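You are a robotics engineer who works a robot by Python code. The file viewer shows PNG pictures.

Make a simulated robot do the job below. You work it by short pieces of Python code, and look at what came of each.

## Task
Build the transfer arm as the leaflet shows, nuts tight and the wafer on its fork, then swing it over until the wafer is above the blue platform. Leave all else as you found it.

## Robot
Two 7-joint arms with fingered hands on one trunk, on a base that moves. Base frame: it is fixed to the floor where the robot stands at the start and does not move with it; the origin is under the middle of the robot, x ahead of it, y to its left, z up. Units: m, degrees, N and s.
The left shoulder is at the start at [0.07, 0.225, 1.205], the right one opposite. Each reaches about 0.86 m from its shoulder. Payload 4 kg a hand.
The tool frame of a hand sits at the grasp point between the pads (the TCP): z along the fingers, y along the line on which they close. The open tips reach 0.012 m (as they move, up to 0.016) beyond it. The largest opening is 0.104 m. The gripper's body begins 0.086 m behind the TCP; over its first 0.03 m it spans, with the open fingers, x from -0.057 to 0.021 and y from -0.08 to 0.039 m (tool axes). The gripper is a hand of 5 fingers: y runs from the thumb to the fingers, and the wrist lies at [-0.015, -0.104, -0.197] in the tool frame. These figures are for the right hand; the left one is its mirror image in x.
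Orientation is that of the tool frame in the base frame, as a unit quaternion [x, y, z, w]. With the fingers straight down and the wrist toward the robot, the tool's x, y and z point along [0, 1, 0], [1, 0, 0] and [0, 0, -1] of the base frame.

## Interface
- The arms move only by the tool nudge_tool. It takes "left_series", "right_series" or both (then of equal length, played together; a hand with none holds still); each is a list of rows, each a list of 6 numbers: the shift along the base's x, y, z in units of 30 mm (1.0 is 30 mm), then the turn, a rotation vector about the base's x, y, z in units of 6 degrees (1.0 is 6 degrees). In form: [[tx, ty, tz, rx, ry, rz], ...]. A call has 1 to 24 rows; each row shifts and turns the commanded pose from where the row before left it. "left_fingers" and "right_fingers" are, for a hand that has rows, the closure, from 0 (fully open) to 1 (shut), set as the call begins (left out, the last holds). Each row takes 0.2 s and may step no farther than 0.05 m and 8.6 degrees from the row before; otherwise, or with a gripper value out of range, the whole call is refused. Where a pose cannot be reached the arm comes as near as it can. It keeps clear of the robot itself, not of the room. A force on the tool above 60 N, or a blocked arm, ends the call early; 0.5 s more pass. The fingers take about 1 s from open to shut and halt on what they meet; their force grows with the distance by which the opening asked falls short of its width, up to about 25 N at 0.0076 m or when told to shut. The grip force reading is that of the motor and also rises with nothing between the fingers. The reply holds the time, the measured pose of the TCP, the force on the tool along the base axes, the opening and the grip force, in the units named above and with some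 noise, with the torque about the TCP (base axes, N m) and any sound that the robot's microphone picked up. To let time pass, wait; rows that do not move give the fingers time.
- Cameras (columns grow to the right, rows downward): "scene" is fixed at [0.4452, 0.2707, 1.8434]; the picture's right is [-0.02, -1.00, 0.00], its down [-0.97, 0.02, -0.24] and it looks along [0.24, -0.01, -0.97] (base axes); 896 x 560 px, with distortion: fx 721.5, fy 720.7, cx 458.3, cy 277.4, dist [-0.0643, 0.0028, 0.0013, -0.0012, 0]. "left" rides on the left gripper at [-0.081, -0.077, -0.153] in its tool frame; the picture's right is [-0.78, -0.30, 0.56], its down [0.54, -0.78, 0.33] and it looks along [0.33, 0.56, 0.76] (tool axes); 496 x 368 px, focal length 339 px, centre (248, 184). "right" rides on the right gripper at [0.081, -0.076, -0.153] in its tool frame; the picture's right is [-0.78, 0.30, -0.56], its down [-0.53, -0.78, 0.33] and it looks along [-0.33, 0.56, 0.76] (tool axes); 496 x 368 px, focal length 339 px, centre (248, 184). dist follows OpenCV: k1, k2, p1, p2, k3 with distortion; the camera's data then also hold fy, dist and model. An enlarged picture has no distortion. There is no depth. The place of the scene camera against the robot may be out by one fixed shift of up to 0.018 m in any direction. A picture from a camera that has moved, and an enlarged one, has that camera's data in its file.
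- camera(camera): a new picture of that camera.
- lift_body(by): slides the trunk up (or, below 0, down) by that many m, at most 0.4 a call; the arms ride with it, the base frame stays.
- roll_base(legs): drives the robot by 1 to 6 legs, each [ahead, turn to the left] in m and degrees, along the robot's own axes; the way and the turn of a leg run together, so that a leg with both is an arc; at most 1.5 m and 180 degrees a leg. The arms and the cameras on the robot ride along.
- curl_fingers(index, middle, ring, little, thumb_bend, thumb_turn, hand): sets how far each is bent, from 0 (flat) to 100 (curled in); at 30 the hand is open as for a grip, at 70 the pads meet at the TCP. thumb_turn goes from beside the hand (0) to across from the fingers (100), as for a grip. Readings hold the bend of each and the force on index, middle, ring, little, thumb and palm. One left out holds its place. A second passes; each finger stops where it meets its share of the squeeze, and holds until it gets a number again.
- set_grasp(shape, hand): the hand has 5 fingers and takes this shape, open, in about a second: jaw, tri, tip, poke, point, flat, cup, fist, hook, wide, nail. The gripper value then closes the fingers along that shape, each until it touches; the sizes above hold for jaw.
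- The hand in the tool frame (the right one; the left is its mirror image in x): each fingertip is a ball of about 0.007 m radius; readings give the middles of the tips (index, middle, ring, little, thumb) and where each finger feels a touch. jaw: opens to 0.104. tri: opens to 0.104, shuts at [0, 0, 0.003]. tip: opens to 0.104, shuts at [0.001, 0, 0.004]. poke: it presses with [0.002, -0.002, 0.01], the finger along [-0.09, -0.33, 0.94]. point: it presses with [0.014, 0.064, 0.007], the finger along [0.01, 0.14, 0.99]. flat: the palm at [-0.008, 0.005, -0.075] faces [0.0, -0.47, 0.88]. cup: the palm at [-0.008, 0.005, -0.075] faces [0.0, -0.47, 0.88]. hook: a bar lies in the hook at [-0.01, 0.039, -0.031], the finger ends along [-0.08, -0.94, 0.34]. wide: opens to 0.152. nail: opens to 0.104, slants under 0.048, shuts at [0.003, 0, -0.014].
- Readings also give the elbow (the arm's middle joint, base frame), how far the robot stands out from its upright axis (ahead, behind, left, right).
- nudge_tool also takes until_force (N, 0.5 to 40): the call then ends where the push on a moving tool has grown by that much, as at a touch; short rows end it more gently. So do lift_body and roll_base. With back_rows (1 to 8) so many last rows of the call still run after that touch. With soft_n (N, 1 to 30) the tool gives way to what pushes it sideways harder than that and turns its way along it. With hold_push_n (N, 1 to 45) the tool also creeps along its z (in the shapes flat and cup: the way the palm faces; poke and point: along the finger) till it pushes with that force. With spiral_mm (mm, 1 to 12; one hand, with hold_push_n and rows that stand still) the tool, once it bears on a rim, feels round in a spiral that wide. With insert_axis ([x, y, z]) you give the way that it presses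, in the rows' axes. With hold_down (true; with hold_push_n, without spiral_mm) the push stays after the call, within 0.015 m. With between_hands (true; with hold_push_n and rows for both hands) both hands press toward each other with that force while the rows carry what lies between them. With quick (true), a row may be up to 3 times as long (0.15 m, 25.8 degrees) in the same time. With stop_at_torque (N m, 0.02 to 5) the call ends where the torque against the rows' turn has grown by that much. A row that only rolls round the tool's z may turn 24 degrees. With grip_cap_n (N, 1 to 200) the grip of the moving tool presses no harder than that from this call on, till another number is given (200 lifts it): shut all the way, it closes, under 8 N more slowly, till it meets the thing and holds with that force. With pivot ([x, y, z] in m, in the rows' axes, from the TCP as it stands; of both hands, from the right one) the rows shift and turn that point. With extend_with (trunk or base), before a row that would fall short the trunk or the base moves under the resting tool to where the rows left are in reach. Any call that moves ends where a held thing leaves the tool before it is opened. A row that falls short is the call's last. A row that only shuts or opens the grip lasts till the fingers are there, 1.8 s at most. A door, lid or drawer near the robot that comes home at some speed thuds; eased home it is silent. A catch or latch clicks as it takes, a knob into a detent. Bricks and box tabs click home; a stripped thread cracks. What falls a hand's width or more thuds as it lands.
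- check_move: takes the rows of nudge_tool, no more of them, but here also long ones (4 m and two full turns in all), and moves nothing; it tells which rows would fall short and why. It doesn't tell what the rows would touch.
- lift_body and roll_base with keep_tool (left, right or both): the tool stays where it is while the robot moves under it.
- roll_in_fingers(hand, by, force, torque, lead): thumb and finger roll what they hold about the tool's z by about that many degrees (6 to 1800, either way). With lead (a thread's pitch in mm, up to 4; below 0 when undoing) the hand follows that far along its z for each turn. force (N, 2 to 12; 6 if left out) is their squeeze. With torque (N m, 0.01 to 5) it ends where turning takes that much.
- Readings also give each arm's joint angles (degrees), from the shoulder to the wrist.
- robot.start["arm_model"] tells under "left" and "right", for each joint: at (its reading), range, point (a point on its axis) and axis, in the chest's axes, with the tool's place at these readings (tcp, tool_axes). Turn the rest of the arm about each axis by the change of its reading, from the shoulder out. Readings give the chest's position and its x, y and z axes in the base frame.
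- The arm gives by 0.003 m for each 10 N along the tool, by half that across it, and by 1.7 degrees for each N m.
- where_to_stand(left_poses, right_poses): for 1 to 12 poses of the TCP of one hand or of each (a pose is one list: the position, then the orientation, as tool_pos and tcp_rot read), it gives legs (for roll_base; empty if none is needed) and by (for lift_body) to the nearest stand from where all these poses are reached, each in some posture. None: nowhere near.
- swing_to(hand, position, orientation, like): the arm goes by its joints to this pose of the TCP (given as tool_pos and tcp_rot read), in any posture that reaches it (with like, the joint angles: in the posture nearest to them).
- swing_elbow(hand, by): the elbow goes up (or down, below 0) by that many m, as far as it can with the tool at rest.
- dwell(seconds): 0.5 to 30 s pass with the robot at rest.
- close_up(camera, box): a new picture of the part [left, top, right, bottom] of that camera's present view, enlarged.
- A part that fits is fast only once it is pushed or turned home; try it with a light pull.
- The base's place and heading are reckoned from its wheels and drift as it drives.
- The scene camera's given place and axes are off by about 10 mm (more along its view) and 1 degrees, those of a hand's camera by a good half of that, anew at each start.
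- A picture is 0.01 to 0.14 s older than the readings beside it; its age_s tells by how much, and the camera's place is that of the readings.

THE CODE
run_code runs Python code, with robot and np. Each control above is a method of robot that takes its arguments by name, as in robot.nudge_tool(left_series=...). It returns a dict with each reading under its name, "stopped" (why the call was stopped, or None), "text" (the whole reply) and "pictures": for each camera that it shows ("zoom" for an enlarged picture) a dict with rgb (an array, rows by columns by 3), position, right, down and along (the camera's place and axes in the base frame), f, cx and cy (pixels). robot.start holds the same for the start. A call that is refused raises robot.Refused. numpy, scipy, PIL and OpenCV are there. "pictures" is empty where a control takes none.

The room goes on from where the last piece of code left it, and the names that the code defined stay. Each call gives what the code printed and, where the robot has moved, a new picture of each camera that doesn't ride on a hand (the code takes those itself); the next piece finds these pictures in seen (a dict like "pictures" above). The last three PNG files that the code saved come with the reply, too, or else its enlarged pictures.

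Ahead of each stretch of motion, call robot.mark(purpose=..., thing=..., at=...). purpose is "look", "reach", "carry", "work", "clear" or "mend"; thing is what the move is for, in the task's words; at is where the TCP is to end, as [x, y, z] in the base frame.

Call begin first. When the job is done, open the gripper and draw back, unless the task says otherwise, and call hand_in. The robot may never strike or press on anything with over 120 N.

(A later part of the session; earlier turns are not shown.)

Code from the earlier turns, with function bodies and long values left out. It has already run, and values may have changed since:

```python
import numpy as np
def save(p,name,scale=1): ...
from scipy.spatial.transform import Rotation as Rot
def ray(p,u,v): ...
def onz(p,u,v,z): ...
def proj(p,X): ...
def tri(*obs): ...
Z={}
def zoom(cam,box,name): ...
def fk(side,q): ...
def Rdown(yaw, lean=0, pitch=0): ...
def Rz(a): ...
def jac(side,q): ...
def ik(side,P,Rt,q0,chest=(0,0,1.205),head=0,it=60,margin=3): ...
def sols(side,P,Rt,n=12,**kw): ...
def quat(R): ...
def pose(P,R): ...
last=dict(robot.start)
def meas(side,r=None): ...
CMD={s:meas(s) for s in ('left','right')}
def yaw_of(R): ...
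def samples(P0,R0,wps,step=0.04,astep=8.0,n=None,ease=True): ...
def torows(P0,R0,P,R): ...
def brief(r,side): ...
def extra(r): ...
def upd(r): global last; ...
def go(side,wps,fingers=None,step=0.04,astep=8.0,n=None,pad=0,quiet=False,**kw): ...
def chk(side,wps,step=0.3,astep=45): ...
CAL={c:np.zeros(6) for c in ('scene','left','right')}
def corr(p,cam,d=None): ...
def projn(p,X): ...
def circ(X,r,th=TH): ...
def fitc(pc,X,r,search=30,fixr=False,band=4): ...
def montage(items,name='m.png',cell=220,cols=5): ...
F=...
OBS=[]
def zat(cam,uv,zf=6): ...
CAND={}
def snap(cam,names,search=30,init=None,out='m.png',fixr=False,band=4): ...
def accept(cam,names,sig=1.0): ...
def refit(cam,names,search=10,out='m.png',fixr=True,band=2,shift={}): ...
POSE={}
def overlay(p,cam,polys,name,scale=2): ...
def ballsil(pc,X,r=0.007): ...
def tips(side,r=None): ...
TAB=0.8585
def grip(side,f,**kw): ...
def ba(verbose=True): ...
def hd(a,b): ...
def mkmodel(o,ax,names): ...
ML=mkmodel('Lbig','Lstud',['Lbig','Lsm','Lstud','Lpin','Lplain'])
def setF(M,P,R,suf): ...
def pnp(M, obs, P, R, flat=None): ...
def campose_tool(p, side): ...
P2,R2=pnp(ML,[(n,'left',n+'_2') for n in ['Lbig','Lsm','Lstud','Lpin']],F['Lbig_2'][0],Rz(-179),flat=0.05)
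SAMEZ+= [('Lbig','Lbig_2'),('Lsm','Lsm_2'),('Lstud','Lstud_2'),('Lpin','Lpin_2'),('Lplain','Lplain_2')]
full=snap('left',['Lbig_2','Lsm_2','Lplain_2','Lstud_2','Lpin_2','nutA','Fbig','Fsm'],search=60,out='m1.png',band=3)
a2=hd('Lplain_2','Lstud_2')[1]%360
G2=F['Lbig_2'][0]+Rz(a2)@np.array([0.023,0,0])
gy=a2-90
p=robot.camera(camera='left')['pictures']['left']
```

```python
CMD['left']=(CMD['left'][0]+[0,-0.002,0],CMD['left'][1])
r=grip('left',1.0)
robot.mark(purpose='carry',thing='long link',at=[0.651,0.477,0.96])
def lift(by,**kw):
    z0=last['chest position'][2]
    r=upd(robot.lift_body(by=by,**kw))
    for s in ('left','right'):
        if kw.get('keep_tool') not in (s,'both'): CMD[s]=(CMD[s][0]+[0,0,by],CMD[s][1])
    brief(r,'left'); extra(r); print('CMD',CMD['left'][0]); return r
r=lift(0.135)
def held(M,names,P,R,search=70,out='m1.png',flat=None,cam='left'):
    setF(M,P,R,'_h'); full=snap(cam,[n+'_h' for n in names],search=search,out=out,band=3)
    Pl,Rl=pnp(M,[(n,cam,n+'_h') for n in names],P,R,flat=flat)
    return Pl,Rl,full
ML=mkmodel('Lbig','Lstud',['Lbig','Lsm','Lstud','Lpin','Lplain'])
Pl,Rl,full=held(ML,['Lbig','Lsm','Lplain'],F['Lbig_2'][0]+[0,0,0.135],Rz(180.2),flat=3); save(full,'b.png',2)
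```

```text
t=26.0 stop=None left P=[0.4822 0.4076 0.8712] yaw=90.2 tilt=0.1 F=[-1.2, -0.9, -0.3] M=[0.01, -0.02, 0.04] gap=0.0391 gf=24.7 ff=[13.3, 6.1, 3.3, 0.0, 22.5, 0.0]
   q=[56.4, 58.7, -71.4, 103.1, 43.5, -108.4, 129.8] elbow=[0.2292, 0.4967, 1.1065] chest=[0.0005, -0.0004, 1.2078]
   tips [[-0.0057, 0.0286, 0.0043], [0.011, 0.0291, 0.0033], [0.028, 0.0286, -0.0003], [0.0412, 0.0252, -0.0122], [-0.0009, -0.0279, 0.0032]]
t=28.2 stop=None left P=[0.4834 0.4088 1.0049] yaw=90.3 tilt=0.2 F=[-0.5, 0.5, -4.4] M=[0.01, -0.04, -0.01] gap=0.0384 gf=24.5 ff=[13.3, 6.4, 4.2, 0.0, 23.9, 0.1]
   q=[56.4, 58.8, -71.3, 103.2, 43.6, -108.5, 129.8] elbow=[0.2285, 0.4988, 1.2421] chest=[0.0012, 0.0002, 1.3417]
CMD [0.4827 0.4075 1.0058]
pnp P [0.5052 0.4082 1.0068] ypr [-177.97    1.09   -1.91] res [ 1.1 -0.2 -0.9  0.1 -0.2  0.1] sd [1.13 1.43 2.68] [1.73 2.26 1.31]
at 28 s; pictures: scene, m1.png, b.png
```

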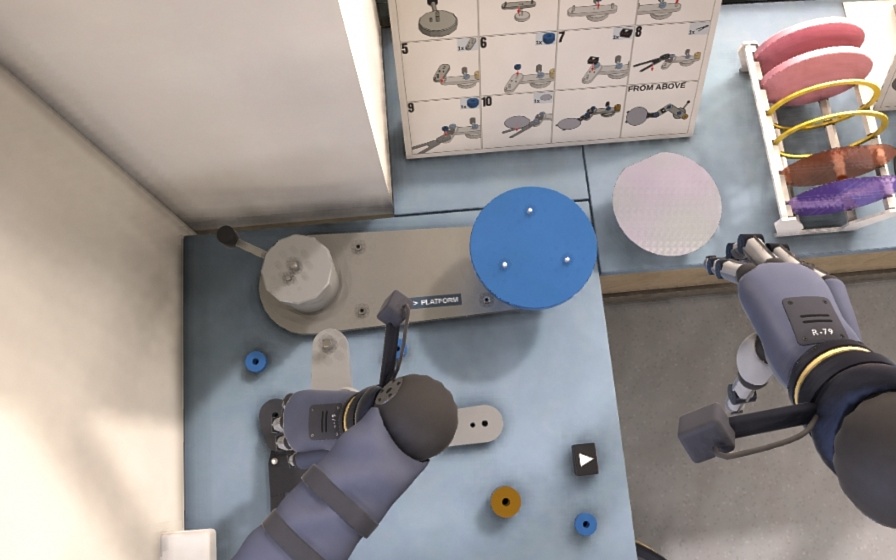

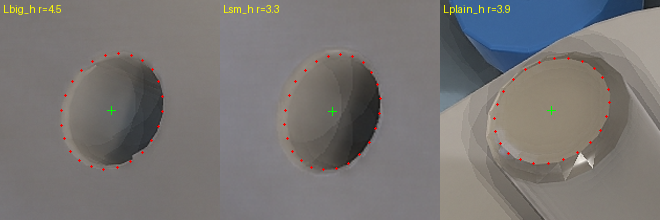

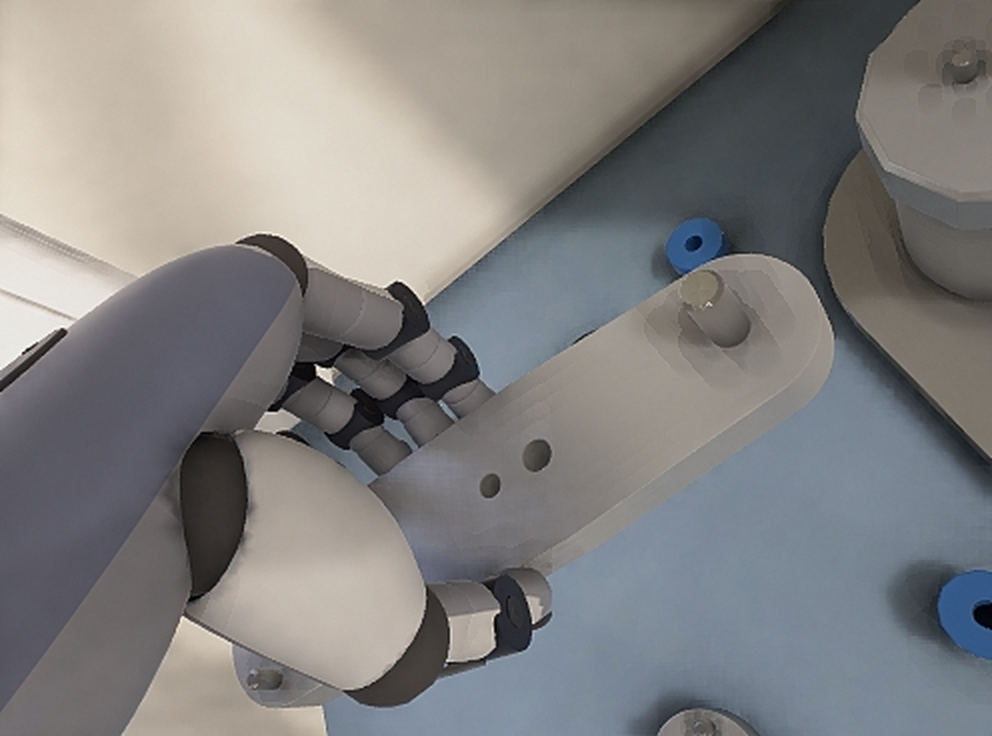

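```python
setF(ML,Pl,Rl,'_h')
snap('left',['Lbig_h','Lsm_h','Lplain_h','Lpin_h','hubpin','nutA','Sstud'],search=50,out='m1.png',band=3)
snap('scene',['Lplain_h'],search=20,out='m2.png',band=2,fixr=True)
Pl,Rl=pnp(ML,[(n,'left',n+'_h') for n in ['Lbig','Lsm','Lplain','Lpin']],Pl,Rl)
Pl2,Rl2=pnp(ML,[(n,'left',n+'_h') for n in ['Lbig','Lsm','Lplain','Lpin']]+[('Lplain','scene','Lplain_h')],Pl,Rl)
Pt,Rt=campose_tool(full,'left'); print(Pt,yaw_of(Rt),Rt.T@(Pl-Pt))
```

```text
pnp P [0.5047 0.4089 1.0055] ypr [-177.8    -0.12    0.05] res [ 1.5  0.3 -1.4 -0.4 -0.2  0.   0.1  0.1] sd [0.15 0.25 0.44] [0.29 0.22 0.15]
pnp P [0.5046 0.4091 1.0051] ypr [-177.63   -0.36    0.34] res [ 2.4 -0.4 -0.4 -1.  -0.4 -1.3 -0.6  0.4  3.6  4.8] sd [0.08 0.13 0.22] [0.27 0.13 0.08]
[0.4844 0.4073 1.0038] 90.20571290318628 [-0.0203  0.0015 -0.0017]
at 28 s; pictures: m1.png, m2.png
```

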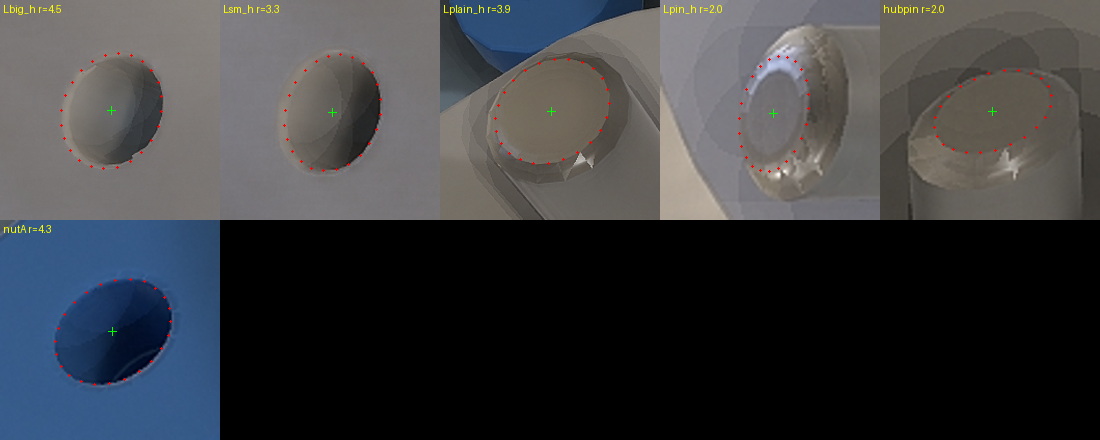

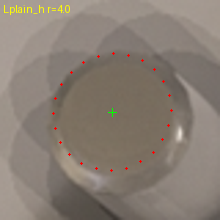

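```python
accept('left',['hubpin','nutA'],1.5)
holeT=Rt.T@(Pl-Pt); RlT=Rt.T@Rl
Rg=Rdown(56.4); Pg=F['hubstud'][0]-Rg@holeT; print(Pg)
Pa=Pg-0.056*Rg[:,1]; Pa[2]=1.003
r=go('left',[([0.555,0.405,1.005],Rdown(73)),(Pa,Rg)],step=0.03,pad=2)
P,R=meas('left'); setF(ML,P+R@holeT,R@RlT,'_h')
full=snap('left',['Lbig_h','Lsm_h','Lplain_h','Lpin_h','hubpin','hubstud','knob','bolt2','bolt1'],search=50,out='m1.png',band=3); save(full,'b.png',2)
```

```text
[0.6529 0.4747 0.9757]
t=30.6 stop=None left P=[0.621  0.4274 1.0023] yaw=56.3 tilt=0.1 F=[0.0, 1.0, -3.4] M=[-0.03, -0.01, 0.03] gap=0.0384 gf=24.4 ff=[13.3, 6.3, 4.4, 0.1, 23.9, 0.1]
   q=[63.3, 51.6, -74.0, 80.1, 37.5, -79.7, 89.7] elbow=[0.2689, 0.4718, 1.2502] chest=[0.0006, 0.0016, 1.3415]
at 31 s; pictures: scene, m1.png, b.png
```

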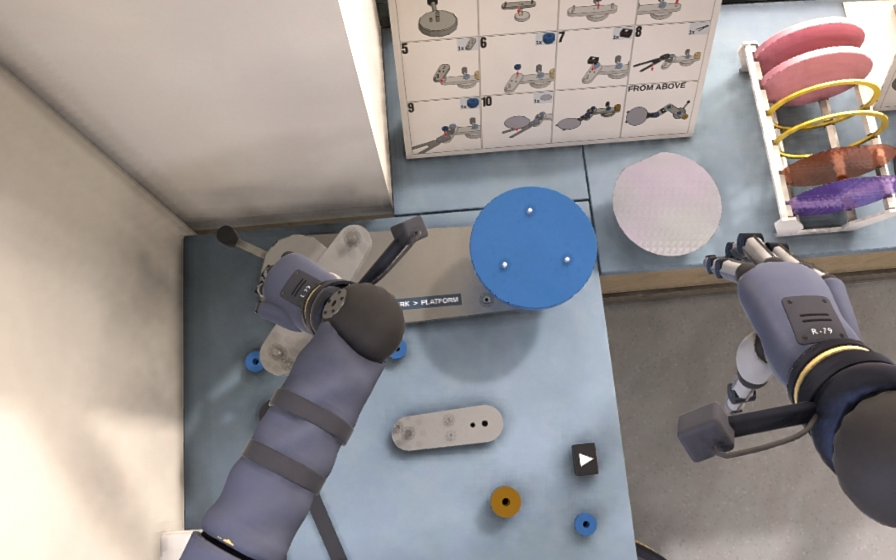

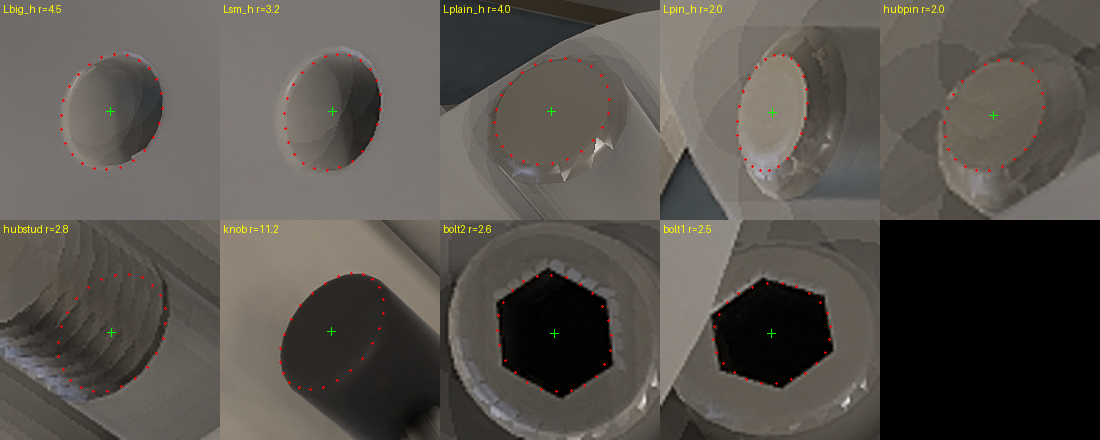

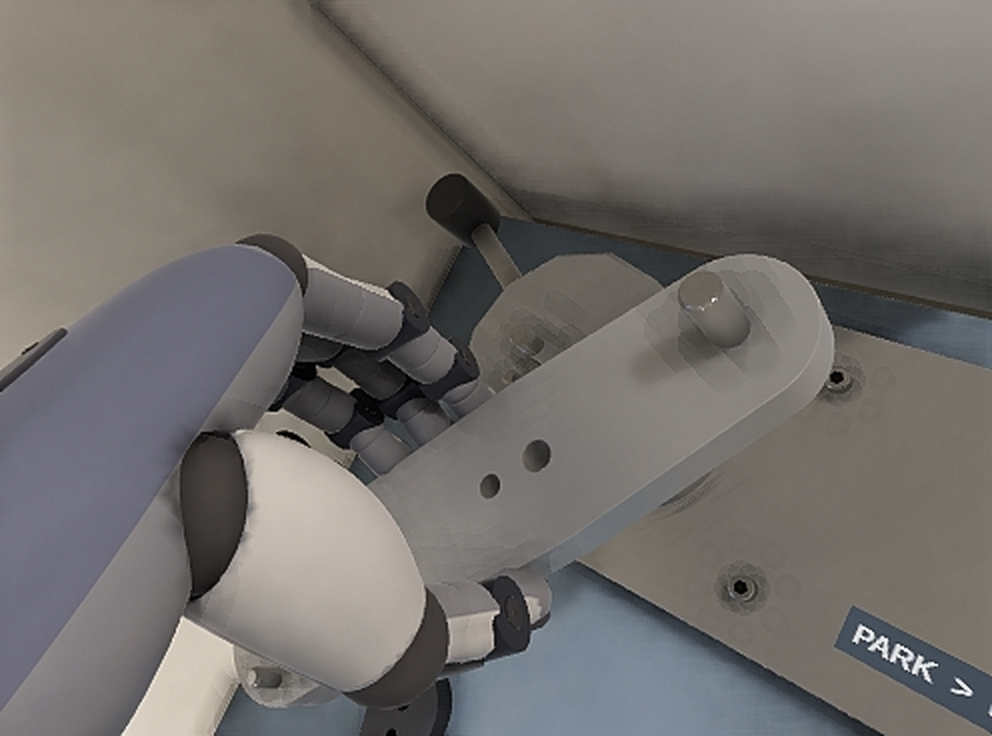

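```python
accept('left',['hubpin','bolt1','bolt2'],1.5); accept('left',['knob'],2.5)
ba(['hubstud','hubpin'])
def posekey(p,cam): return (cam,tuple(np.round(p['position'],4)))
_corr=corr
def corr(p,cam,d=None):
    if d is None: d=CAL[cam]+POSE.get(posekey(p,cam),0)
    return _corr(p,cam,d)
snap('left',['hubstud','hubpin'],search=6,out='m1.png',band=2,fixr=True)
Pl,Rl=pnp(ML,[(n,'left',n+'_h') for n in ['Lbig','Lsm','Lplain','Lpin']],F['Lbig_h'][0],R@RlT)
setF(ML,Pl,Rl,'_h')
snap('scene',['Lplain_h','Lstud_h'],search=8,out='m2.png',band=2,fixr=True)
Pl2,Rl2=pnp(ML,[(n,'left',n+'_h') for n in ['Lbig','Lsm','Lplain','Lpin']]+[('Lplain','scene','Lplain_h'),('Lstud','scene','Lstud_h')],Pl,Rl)
print(CAND[('left','hubstud')]['X'],CAND[('left','hubpin')]['X'],CMD['left'][0],campose_tool(full,'left')[0],POSE[posekey(full,'left')])
```

```text
rms px 0.43 cost 17.6 n 90 worst [('left', 'knob', 89, 1.9), ('left', 'Lsm', 64, 1.2), ('scene', 'Spin', 17, 0.9), ('left', 'Lbig', 63, 0.9)]
scene [ 1.5 12.9 12.7] [ 0.04  0.15 -0.02] +- [2.2 2.5 2.6] [0.15 0.13 0.16]
left [ 4.4 -0.4  0. ] [ 0.23 -0.38 -0.61] +- [0.9 0.8 1.3] [0.11 0.1  0.13]
right [-7.  -5.2  8.5] [-0.06  0.36  0.23] +- [1.7 1.7 1.6] [0.21 0.19 0.17]
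hubpin    [0.657  0.4733 0.9599] [0.6 0.6 1.4]
hubstud   [0.6705 0.465  0.9771] [0.7 0.7 1.5]
pnp P [0.6403 0.4162 1.0029] ypr [148.     0.08   0.41] res [ 1.6  0.  -1.5 -0.1 -0.2  0.1  0.1  0. ] sd [0.05 0.29 0.44] [0.25 0.27 0.14]
pnp P [0.6403 0.4165 1.0024] ypr [148.14  -0.13   0.48] res [ 1.8 -0.2 -1.2 -0.4 -1.   0.9 -0.1  0.2  0.4 -1.2  0.5 -1. ] sd [0.05 0.17 0.25] [0.23 0.17 0.09]
[0.6708 0.4648 0.9771] [0.6571 0.4733 0.9599] [0.6219 0.4281 1.003 ] [0.6223 0.4271 1.001 ] [ 0.0005 -0.     -0.0004  0.0001  0.0002  0.    ]
at 31 s; pictures: m1.png, m2.png
```

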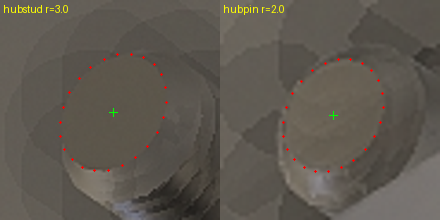

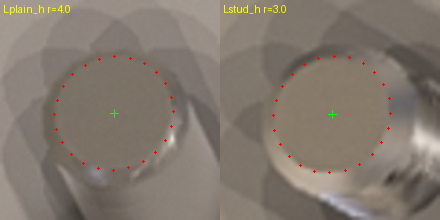

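```python
accept('left',['hubstud'],1.5)
def shift(side,d=(0,0,0),dyaw=0,about=None):
    P,R=CMD[side]; Rr=Rz(dyaw); P=P+np.array(d)
    if about is not None: P=about+Rr@(P-about)
    return (P,Rr@R)
tgt=np.array([0.6707,0.4649,0]); d=tgt-(Pl+Pl2)/2; d[2]=-0.0095
w=shift('left',d,0.3,about=tgt); print(w[0])
r=go('left',[(w[0]+[-0.008,-0.013,0.007],w[1]),w],step=0.02,pad=2)
setF(ML,(Pl+Pl2)/2+d,Rz(0.3)@Rl2,'_h')
snap('scene',['Lplain_h','Lstud_h'],search=8,out='m2.png',band=2,fixr=True)
a=CAND[('scene','Lplain_h')]['X'];b=CAND[('scene','Lstud_h')]['X']; print(a,b,a+(b-a)*58/158.1,np.degrees(np.arctan2(*(b-a)[[1,0]])))
full=snap('left',['Lbig_h','Lsm_h','Lplain_h','Lpin_h','knob','bolt2','bolt1'],search=20,out='m1.png',band=3); save(full,'b.png',2)
```

```text
[0.6523 0.4765 0.9935]
t=31.9 stop=None left P=[0.6519 0.4752 0.9932] yaw=56.8 tilt=0.3 F=[0.0, 0.5, -5.1] M=[0.01, 0.0, 0.02] gap=0.0384 gf=25.2 ff=[13.2, 6.3, 4.3, 0.0, 23.9, 0.1]
   q=[65.5, 48.8, -75.0, 65.4, 40.0, -71.5, 81.8] elbow=[0.2813, 0.4588, 1.25] chest=[0.0012, 0.0013, 1.3411]
[0.7209 0.4363 1.0154] [0.5855 0.5186 1.0176] [0.6712 0.4664 1.0162] 148.6962217427786
at 32 s; pictures: scene, m2.png, m1.png, b.png
```

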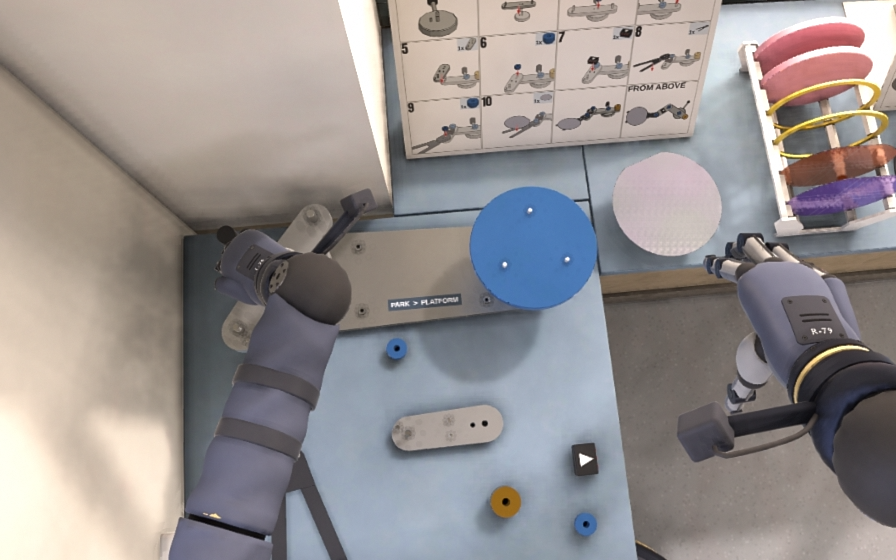

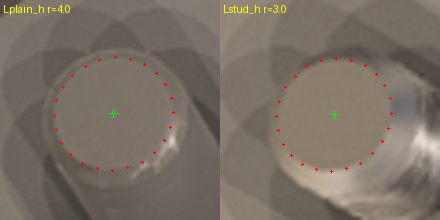

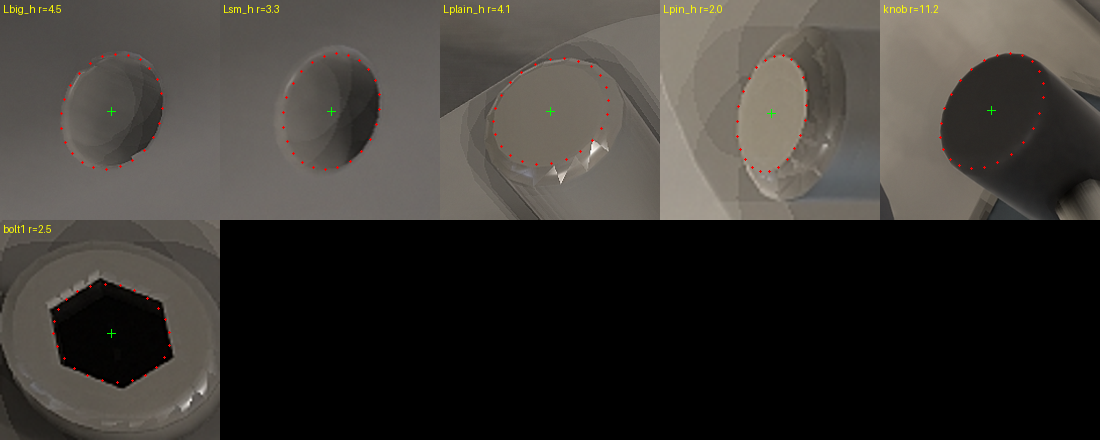

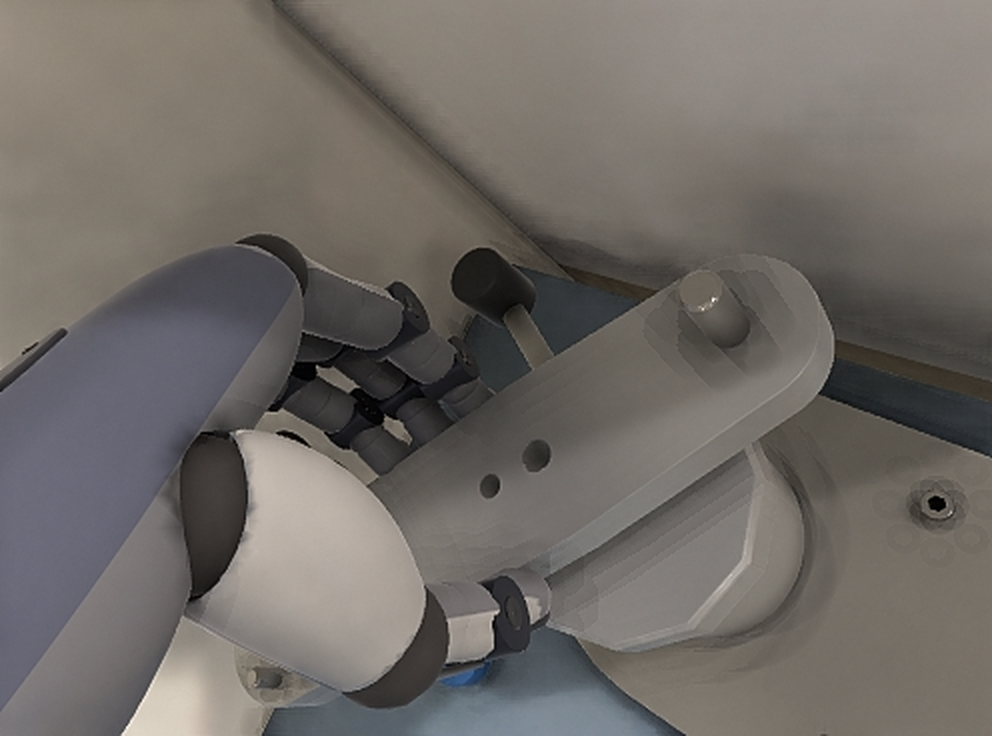

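```python
accept('left',['bolt1'],1.5); accept('left',['knob'],2.5); ba(['hubstud'])
Pl,Rl=pnp(ML,[(n,'left',n+'_h') for n in ['Lbig','Lsm','Lplain','Lpin']],F['Lbig_h'][0],Rl2)
Pl2,Rl2=pnp(ML,[(n,'left',n+'_h') for n in ['Lbig','Lsm','Lplain','Lpin']]+[('Lplain','scene','Lplain_h'),('Lstud','scene','Lstud_h')],Pl,Rl)
print(Pl2+Rl2@[0,0,-0.012],POSE[posekey(full,'left')])
```

```text
rms px 0.46 cost 18.8 n 93 worst [('left', 'knob', 92, 1.7), ('left', 'knob', 89, 1.6), ('left', 'Lsm', 64, 1.3), ('scene', 'knob', 2, 1.0)]
scene [ 1.2 12.3 13.1] [ 0.    0.16 -0.07] +- [2.2 2.2 2.4] [0.13 0.13 0.14]
left [ 4.4 -0.5  0.1] [ 0.2  -0.38 -0.65] +- [0.9 0.7 1.2] [0.11 0.1  0.12]
right [-7.1 -5.5  8.6] [-0.05  0.35  0.18] +- [1.7 1.7 1.6] [0.2  0.19 0.16]
hubstud   [0.6705 0.4651 0.9769] [0.5 0.6 1.4]
pnp P [0.6706 0.4651 0.9952] ypr [148.39   0.45   0.48] res [ 1.9  0.3 -1.7 -0.5 -0.2  0.1  0.1  0.1] sd [0.05 0.28 0.44] [0.24 0.26 0.14]
pnp P [0.6706 0.4658 0.9943] ypr [148.65   0.02   0.79] res [ 2.5 -0.1 -0.8 -1.  -1.7  0.9 -0.7  0.   1.3 -1.   1.  -0.2] sd [0.05 0.18 0.27] [0.23 0.18 0.09]
[0.6705 0.4656 0.9823] [ 0.0003 -0.0004 -0.0003  0.0002  0.0001  0.0002]
at 32 s; pictures: none, as the robot has not moved
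```

```python
robot.mark(purpose='carry',thing='long link',at=[0.652,0.476,0.962])
P,R=CMD['left']
r=go('left',[([P[0],P[1]-0.0004,0.957],R)],step=0.004,until_force=7)
full=robot.camera(camera='left')['pictures']['left']; save(full,'b.png',2)
zoom('left',[225,195,308,257],'t')
```

```text
t=34.6 stop=stopped in row 11 (left hand): the force on the tool changed by as much as was asked; the commanded pose now lies on the row's line, as far along as the tool got left P=[0.6517 0.4744 0.9655] yaw=56.8 tilt=0.3 F=[-1.0, -0.1, -1.9] M=[-0.01, 0.0, 0.02] gap=0.0384 gf=25.0 ff=[12.5, 6.2, 4.5, 0.0, 23.9, 0.1]
   q=[63.0, 46.7, -74.8, 61.8, 38.5, -68.5, 82.5] elbow=[0.2862, 0.4533, 1.2342] chest=[-0.0006, -0.0002, 1.3421]
at 35 s; pictures: scene, b.png, t.png
```

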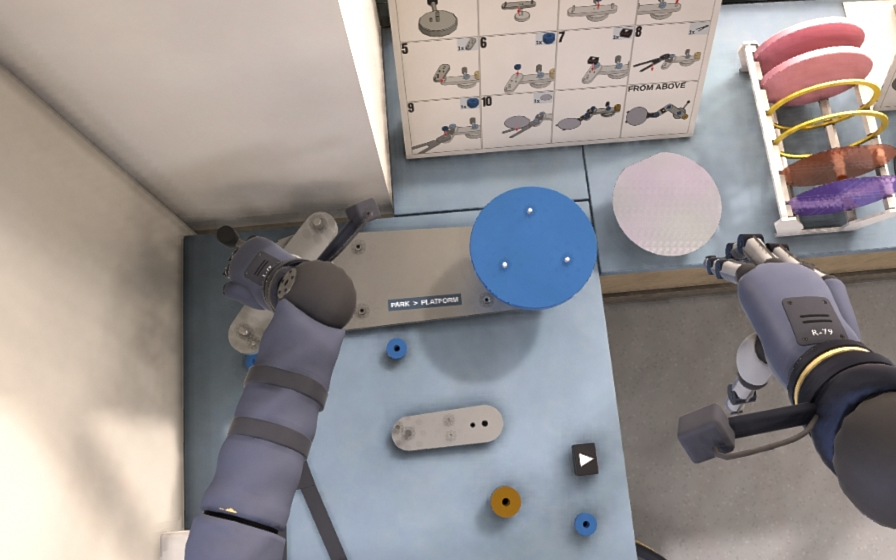

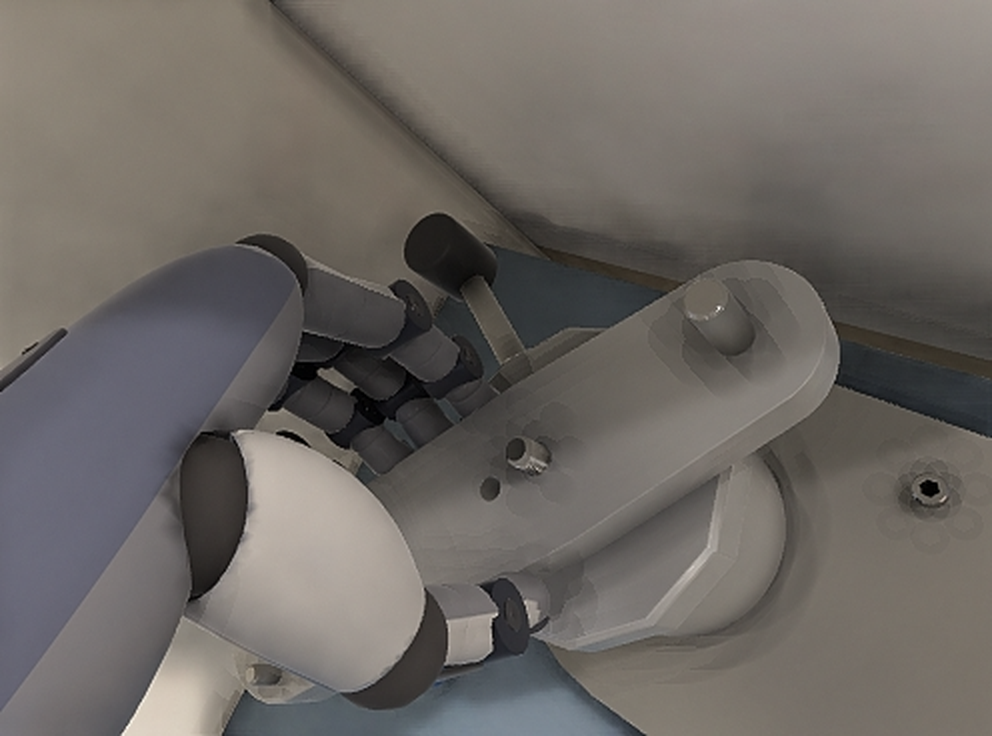

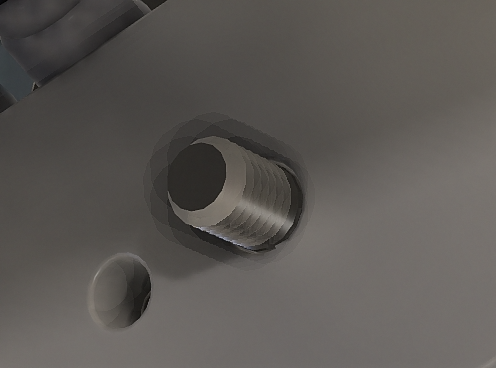

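```python
robot.mark(purpose='clear',thing='long link',at=[0.64,0.45,1.03])
r=grip('left',0.35)
P0=np.array([0.6705,0.4651,0.965])
setF(ML,P0,Rz(148.5),'_h')
full=snap('left',['Lsm_h','Lplain_h','Lpin_h','hubstud','bolt1','knob'],search=40,out='m1.png',band=3); save(full,'b.png',2)
snap('scene',['Lplain_h','Lstud_h'],search=12,out='m2.png',band=2,fixr=True)
```

```text
t=36.5 stop=None left P=[0.652  0.4768 0.964 ] yaw=56.8 tilt=0.3 F=[0.3, 0.2, 0.1] M=[-0.01, 0.0, -0.01] gap=0.0702 gf=0.1 ff=[0.0, 0.0, 0.0, 0.0, 0.0, 0.1]
   q=[63.0, 46.7, -74.8, 61.6, 38.5, -68.3, 82.4] elbow=[0.2874, 0.4506, 1.2378] chest=[-0.0001, -0.0002, 1.3422]
   tips [[-0.0059, 0.0412, 0.0042], [0.0112, 0.0408, 0.0039], [0.0265, 0.0414, 0.0012], [0.0433, 0.0431, -0.0129], [-0.0005, -0.0419, 0.0036]]
at 37 s; pictures: scene, m1.png, b.png, m2.png
```

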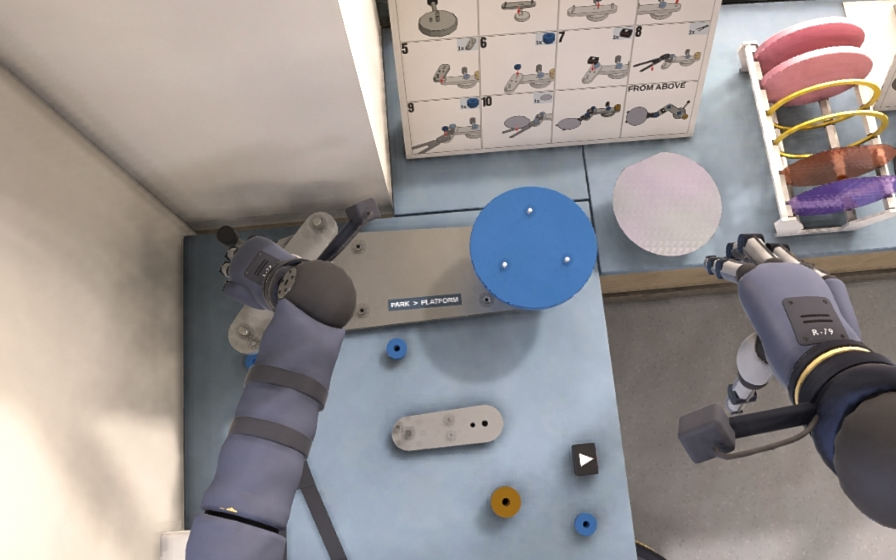

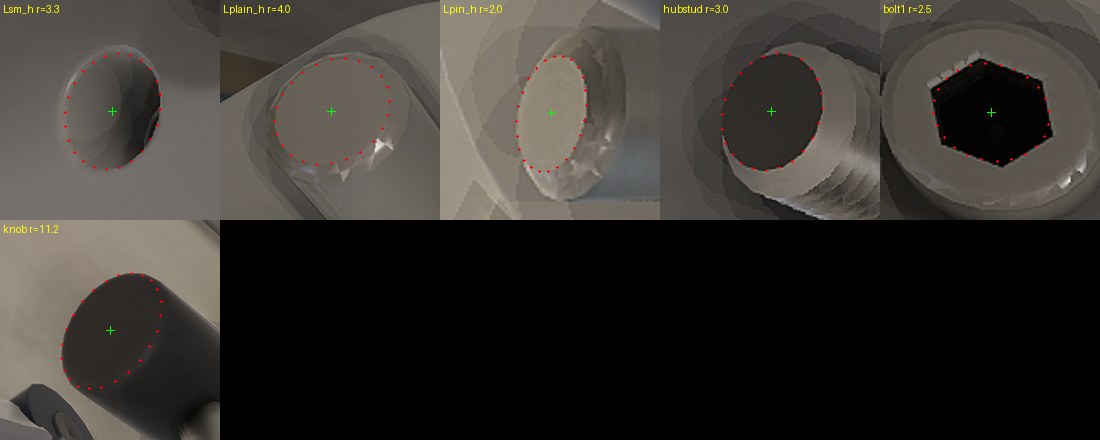

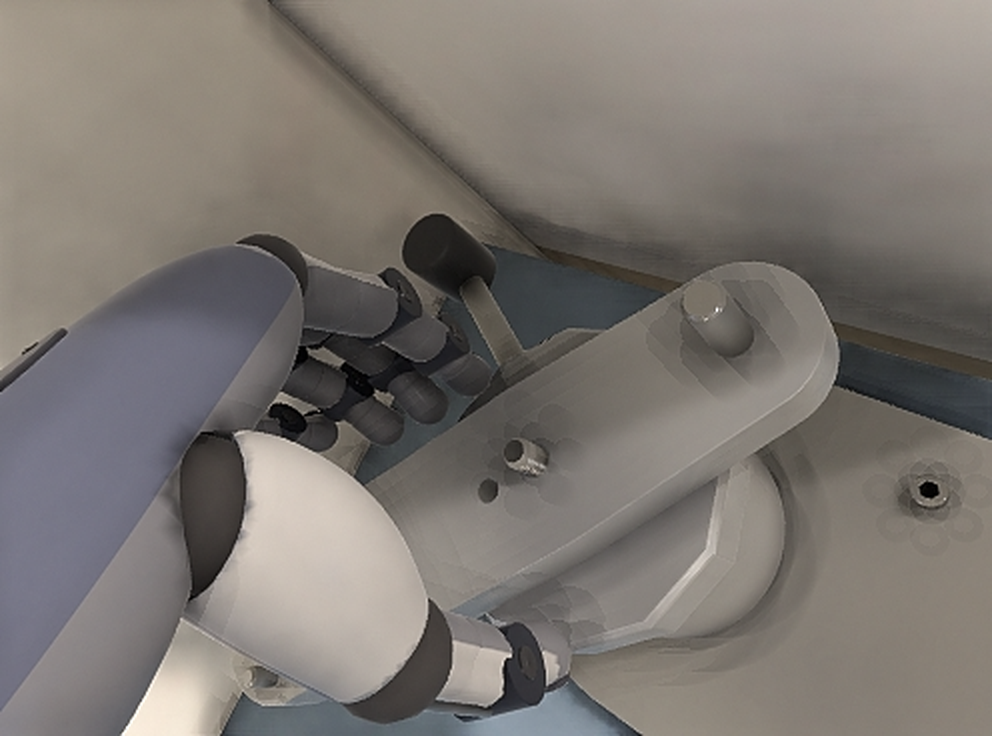

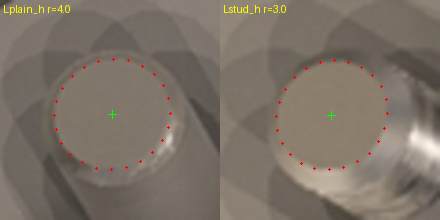

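```python
accept('left',['hubstud','bolt1'],1.5); accept('left',['knob'],2.5); ba(['hubstud','nutB','nutA'])
PL,RL=pnp(ML,[(n,'left',n+'_h') for n in ['Lsm','Lplain','Lpin']]+[('Lplain','scene','Lplain_h'),('Lstud','scene','Lstud_h')],P0,Rz(148.5))
# hub top height from its corners
pc=corr(full,'left'); ps=corr(Z['Shub'],'scene')
for uv in [(513,118),(620,135),(702,202),(738,303),(714,410),(634,491),(529,529),(420,515),(337,443),(306,340),(333,236),(408,153)]:
    X=onz(ps,*uv,0.952); print(np.round([np.linalg.norm((X-F['hubstud'][0])[:2]),np.degrees(np.arctan2(*(X-F['hubstud'][0])[[1,0]]))],4),end=' ')
print()
c=CAND[('left','nutA')]; p=dict(c['p']); p['rgb']=c['rgb']; X=F['nutA'][0]
overlay(p,'left',[circ(X,0.0135),circ(X-[0,0,0.010],0.014),circ([X[0],X[1],TAB],0.009)],'a.png',2)
zoom('scene',[372,330,422,366],'t')
```

```text
rms px 0.48 cost 20.5 n 96 worst [('left', 'knob', 95, 2.0), ('scene', 'knob', 2, 1.3), ('left', 'Lsm', 64, 1.3), ('left', 'knob', 92, 1.1)]
scene [ 1.2 12.7 13.7] [ 0.02  0.15 -0.1 ] +- [2.1 2.1 2.4] [0.13 0.12 0.14]
left [ 4.5 -0.5  0.3] [ 0.2  -0.41 -0.67] +- [0.9 0.7 1.2] [0.1  0.1  0.11]
right [-7.3 -5.5  8.8] [-0.02  0.34  0.17] +- [1.7 1.7 1.6] [0.2  0.19 0.16]
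hubstud   [0.6703 0.4651 0.977 ] [0.5 0.6 1.4]
nutA      [0.5642 0.5337 0.873 ] [0.5 0.5 1.4]
nutB      [0.5778 0.3456 0.873 ] [0.4 0.4 1.4]
pnp P [0.6702 0.4648 0.9666] ypr [147.6   -0.16   0.42] res [-0.  -0.1 -0.1  0.4  0.1  0.2 -0.2 -1.2 -0.2 -0.2] sd [0.06 0.21 0.31] [0.29 0.21 0.1 ]
[0.0445 3.013 ] [  0.0451 -27.3081] [  0.0458 -57.3366] [  0.0467 -87.2842] [   0.047  -116.6102] [   0.0459 -146.1848] [   0.046  -175.2892] [  0.0464 155.6343] [  0.0456 125.3548] [ 0.0448 94.8651] [ 0.0441 64.5358] [ 0.0445 33.5104]
at 37 s; pictures: a.png, t.png
```

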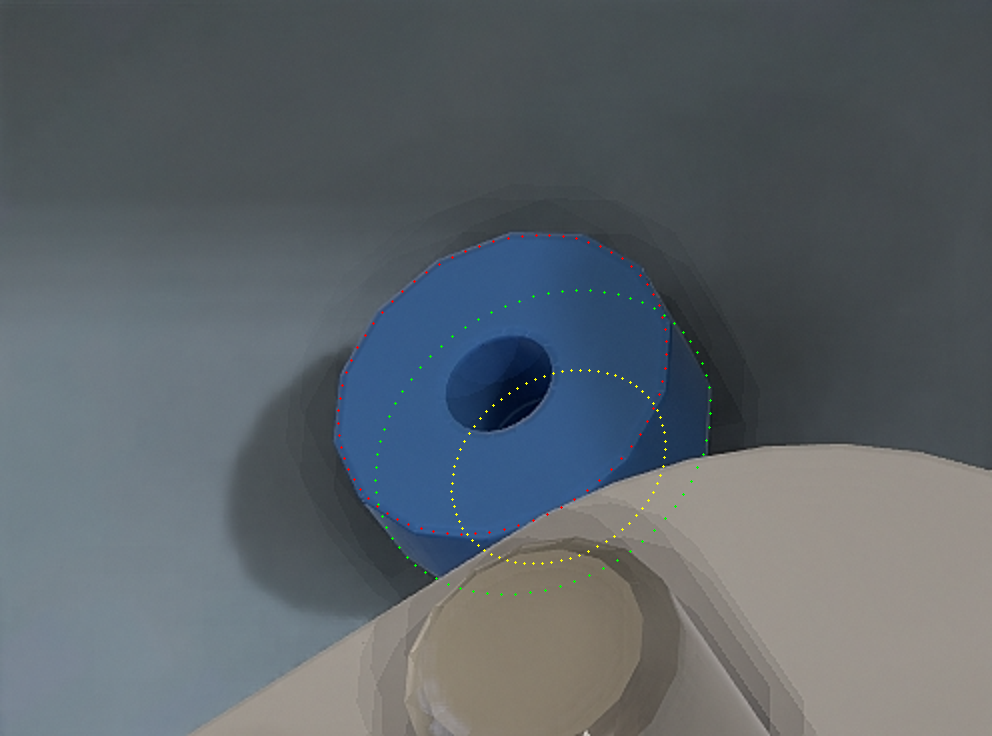

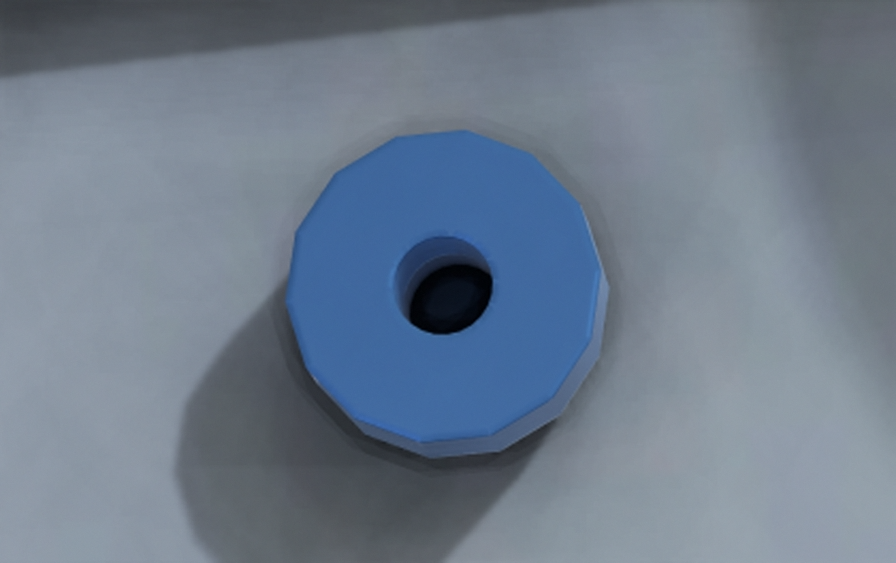

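```python
p=zoom('left',[270,190,420,335],'t')
def line(a,b,n=40): return np.linspace(a,b,n)
def Lw(v): return PL+RL@np.array(v)
S=F['hubstud'][0]
def hubpoly(z,r=0.045): 
    a=np.radians(3.7+30*np.arange(13)); V=np.c_[S[0]+r*np.cos(a),S[1]+r*np.sin(a),z+0*a]; return np.vstack([line(V[i],V[i+1],12) for i in range(12)])
overlay(p,'left',[line(Lw([0,0.024,0]),Lw([-0.058,0.02,0])),line(Lw([0,0.024,-0.014]),Lw([-0.058,0.02,-0.014])),hubpoly(0.9507)],'a.png',2)
p=Z['L0hub']; X=F['hubpin'][0]
c=[o for o in OBS if o['cam']=='scene' and o['name']=='hubstud'][0]
overlay(Z['Shub'],'scene',[circ([S[0],S[1],0.9507],0.004),circ([X[0],X[1],0.9507],0.003),hubpoly(0.9507)],'b.png',1)
overlay(Z['L0hub'],'left',[circ([S[0],S[1],0.9507],0.004)[::3],circ([X[0],X[1],0.9507],0.003)[::3],hubpoly(0.9507)],'c.png',3)
```

```text
at 37 s; pictures: a.png, b.png, c.png
```

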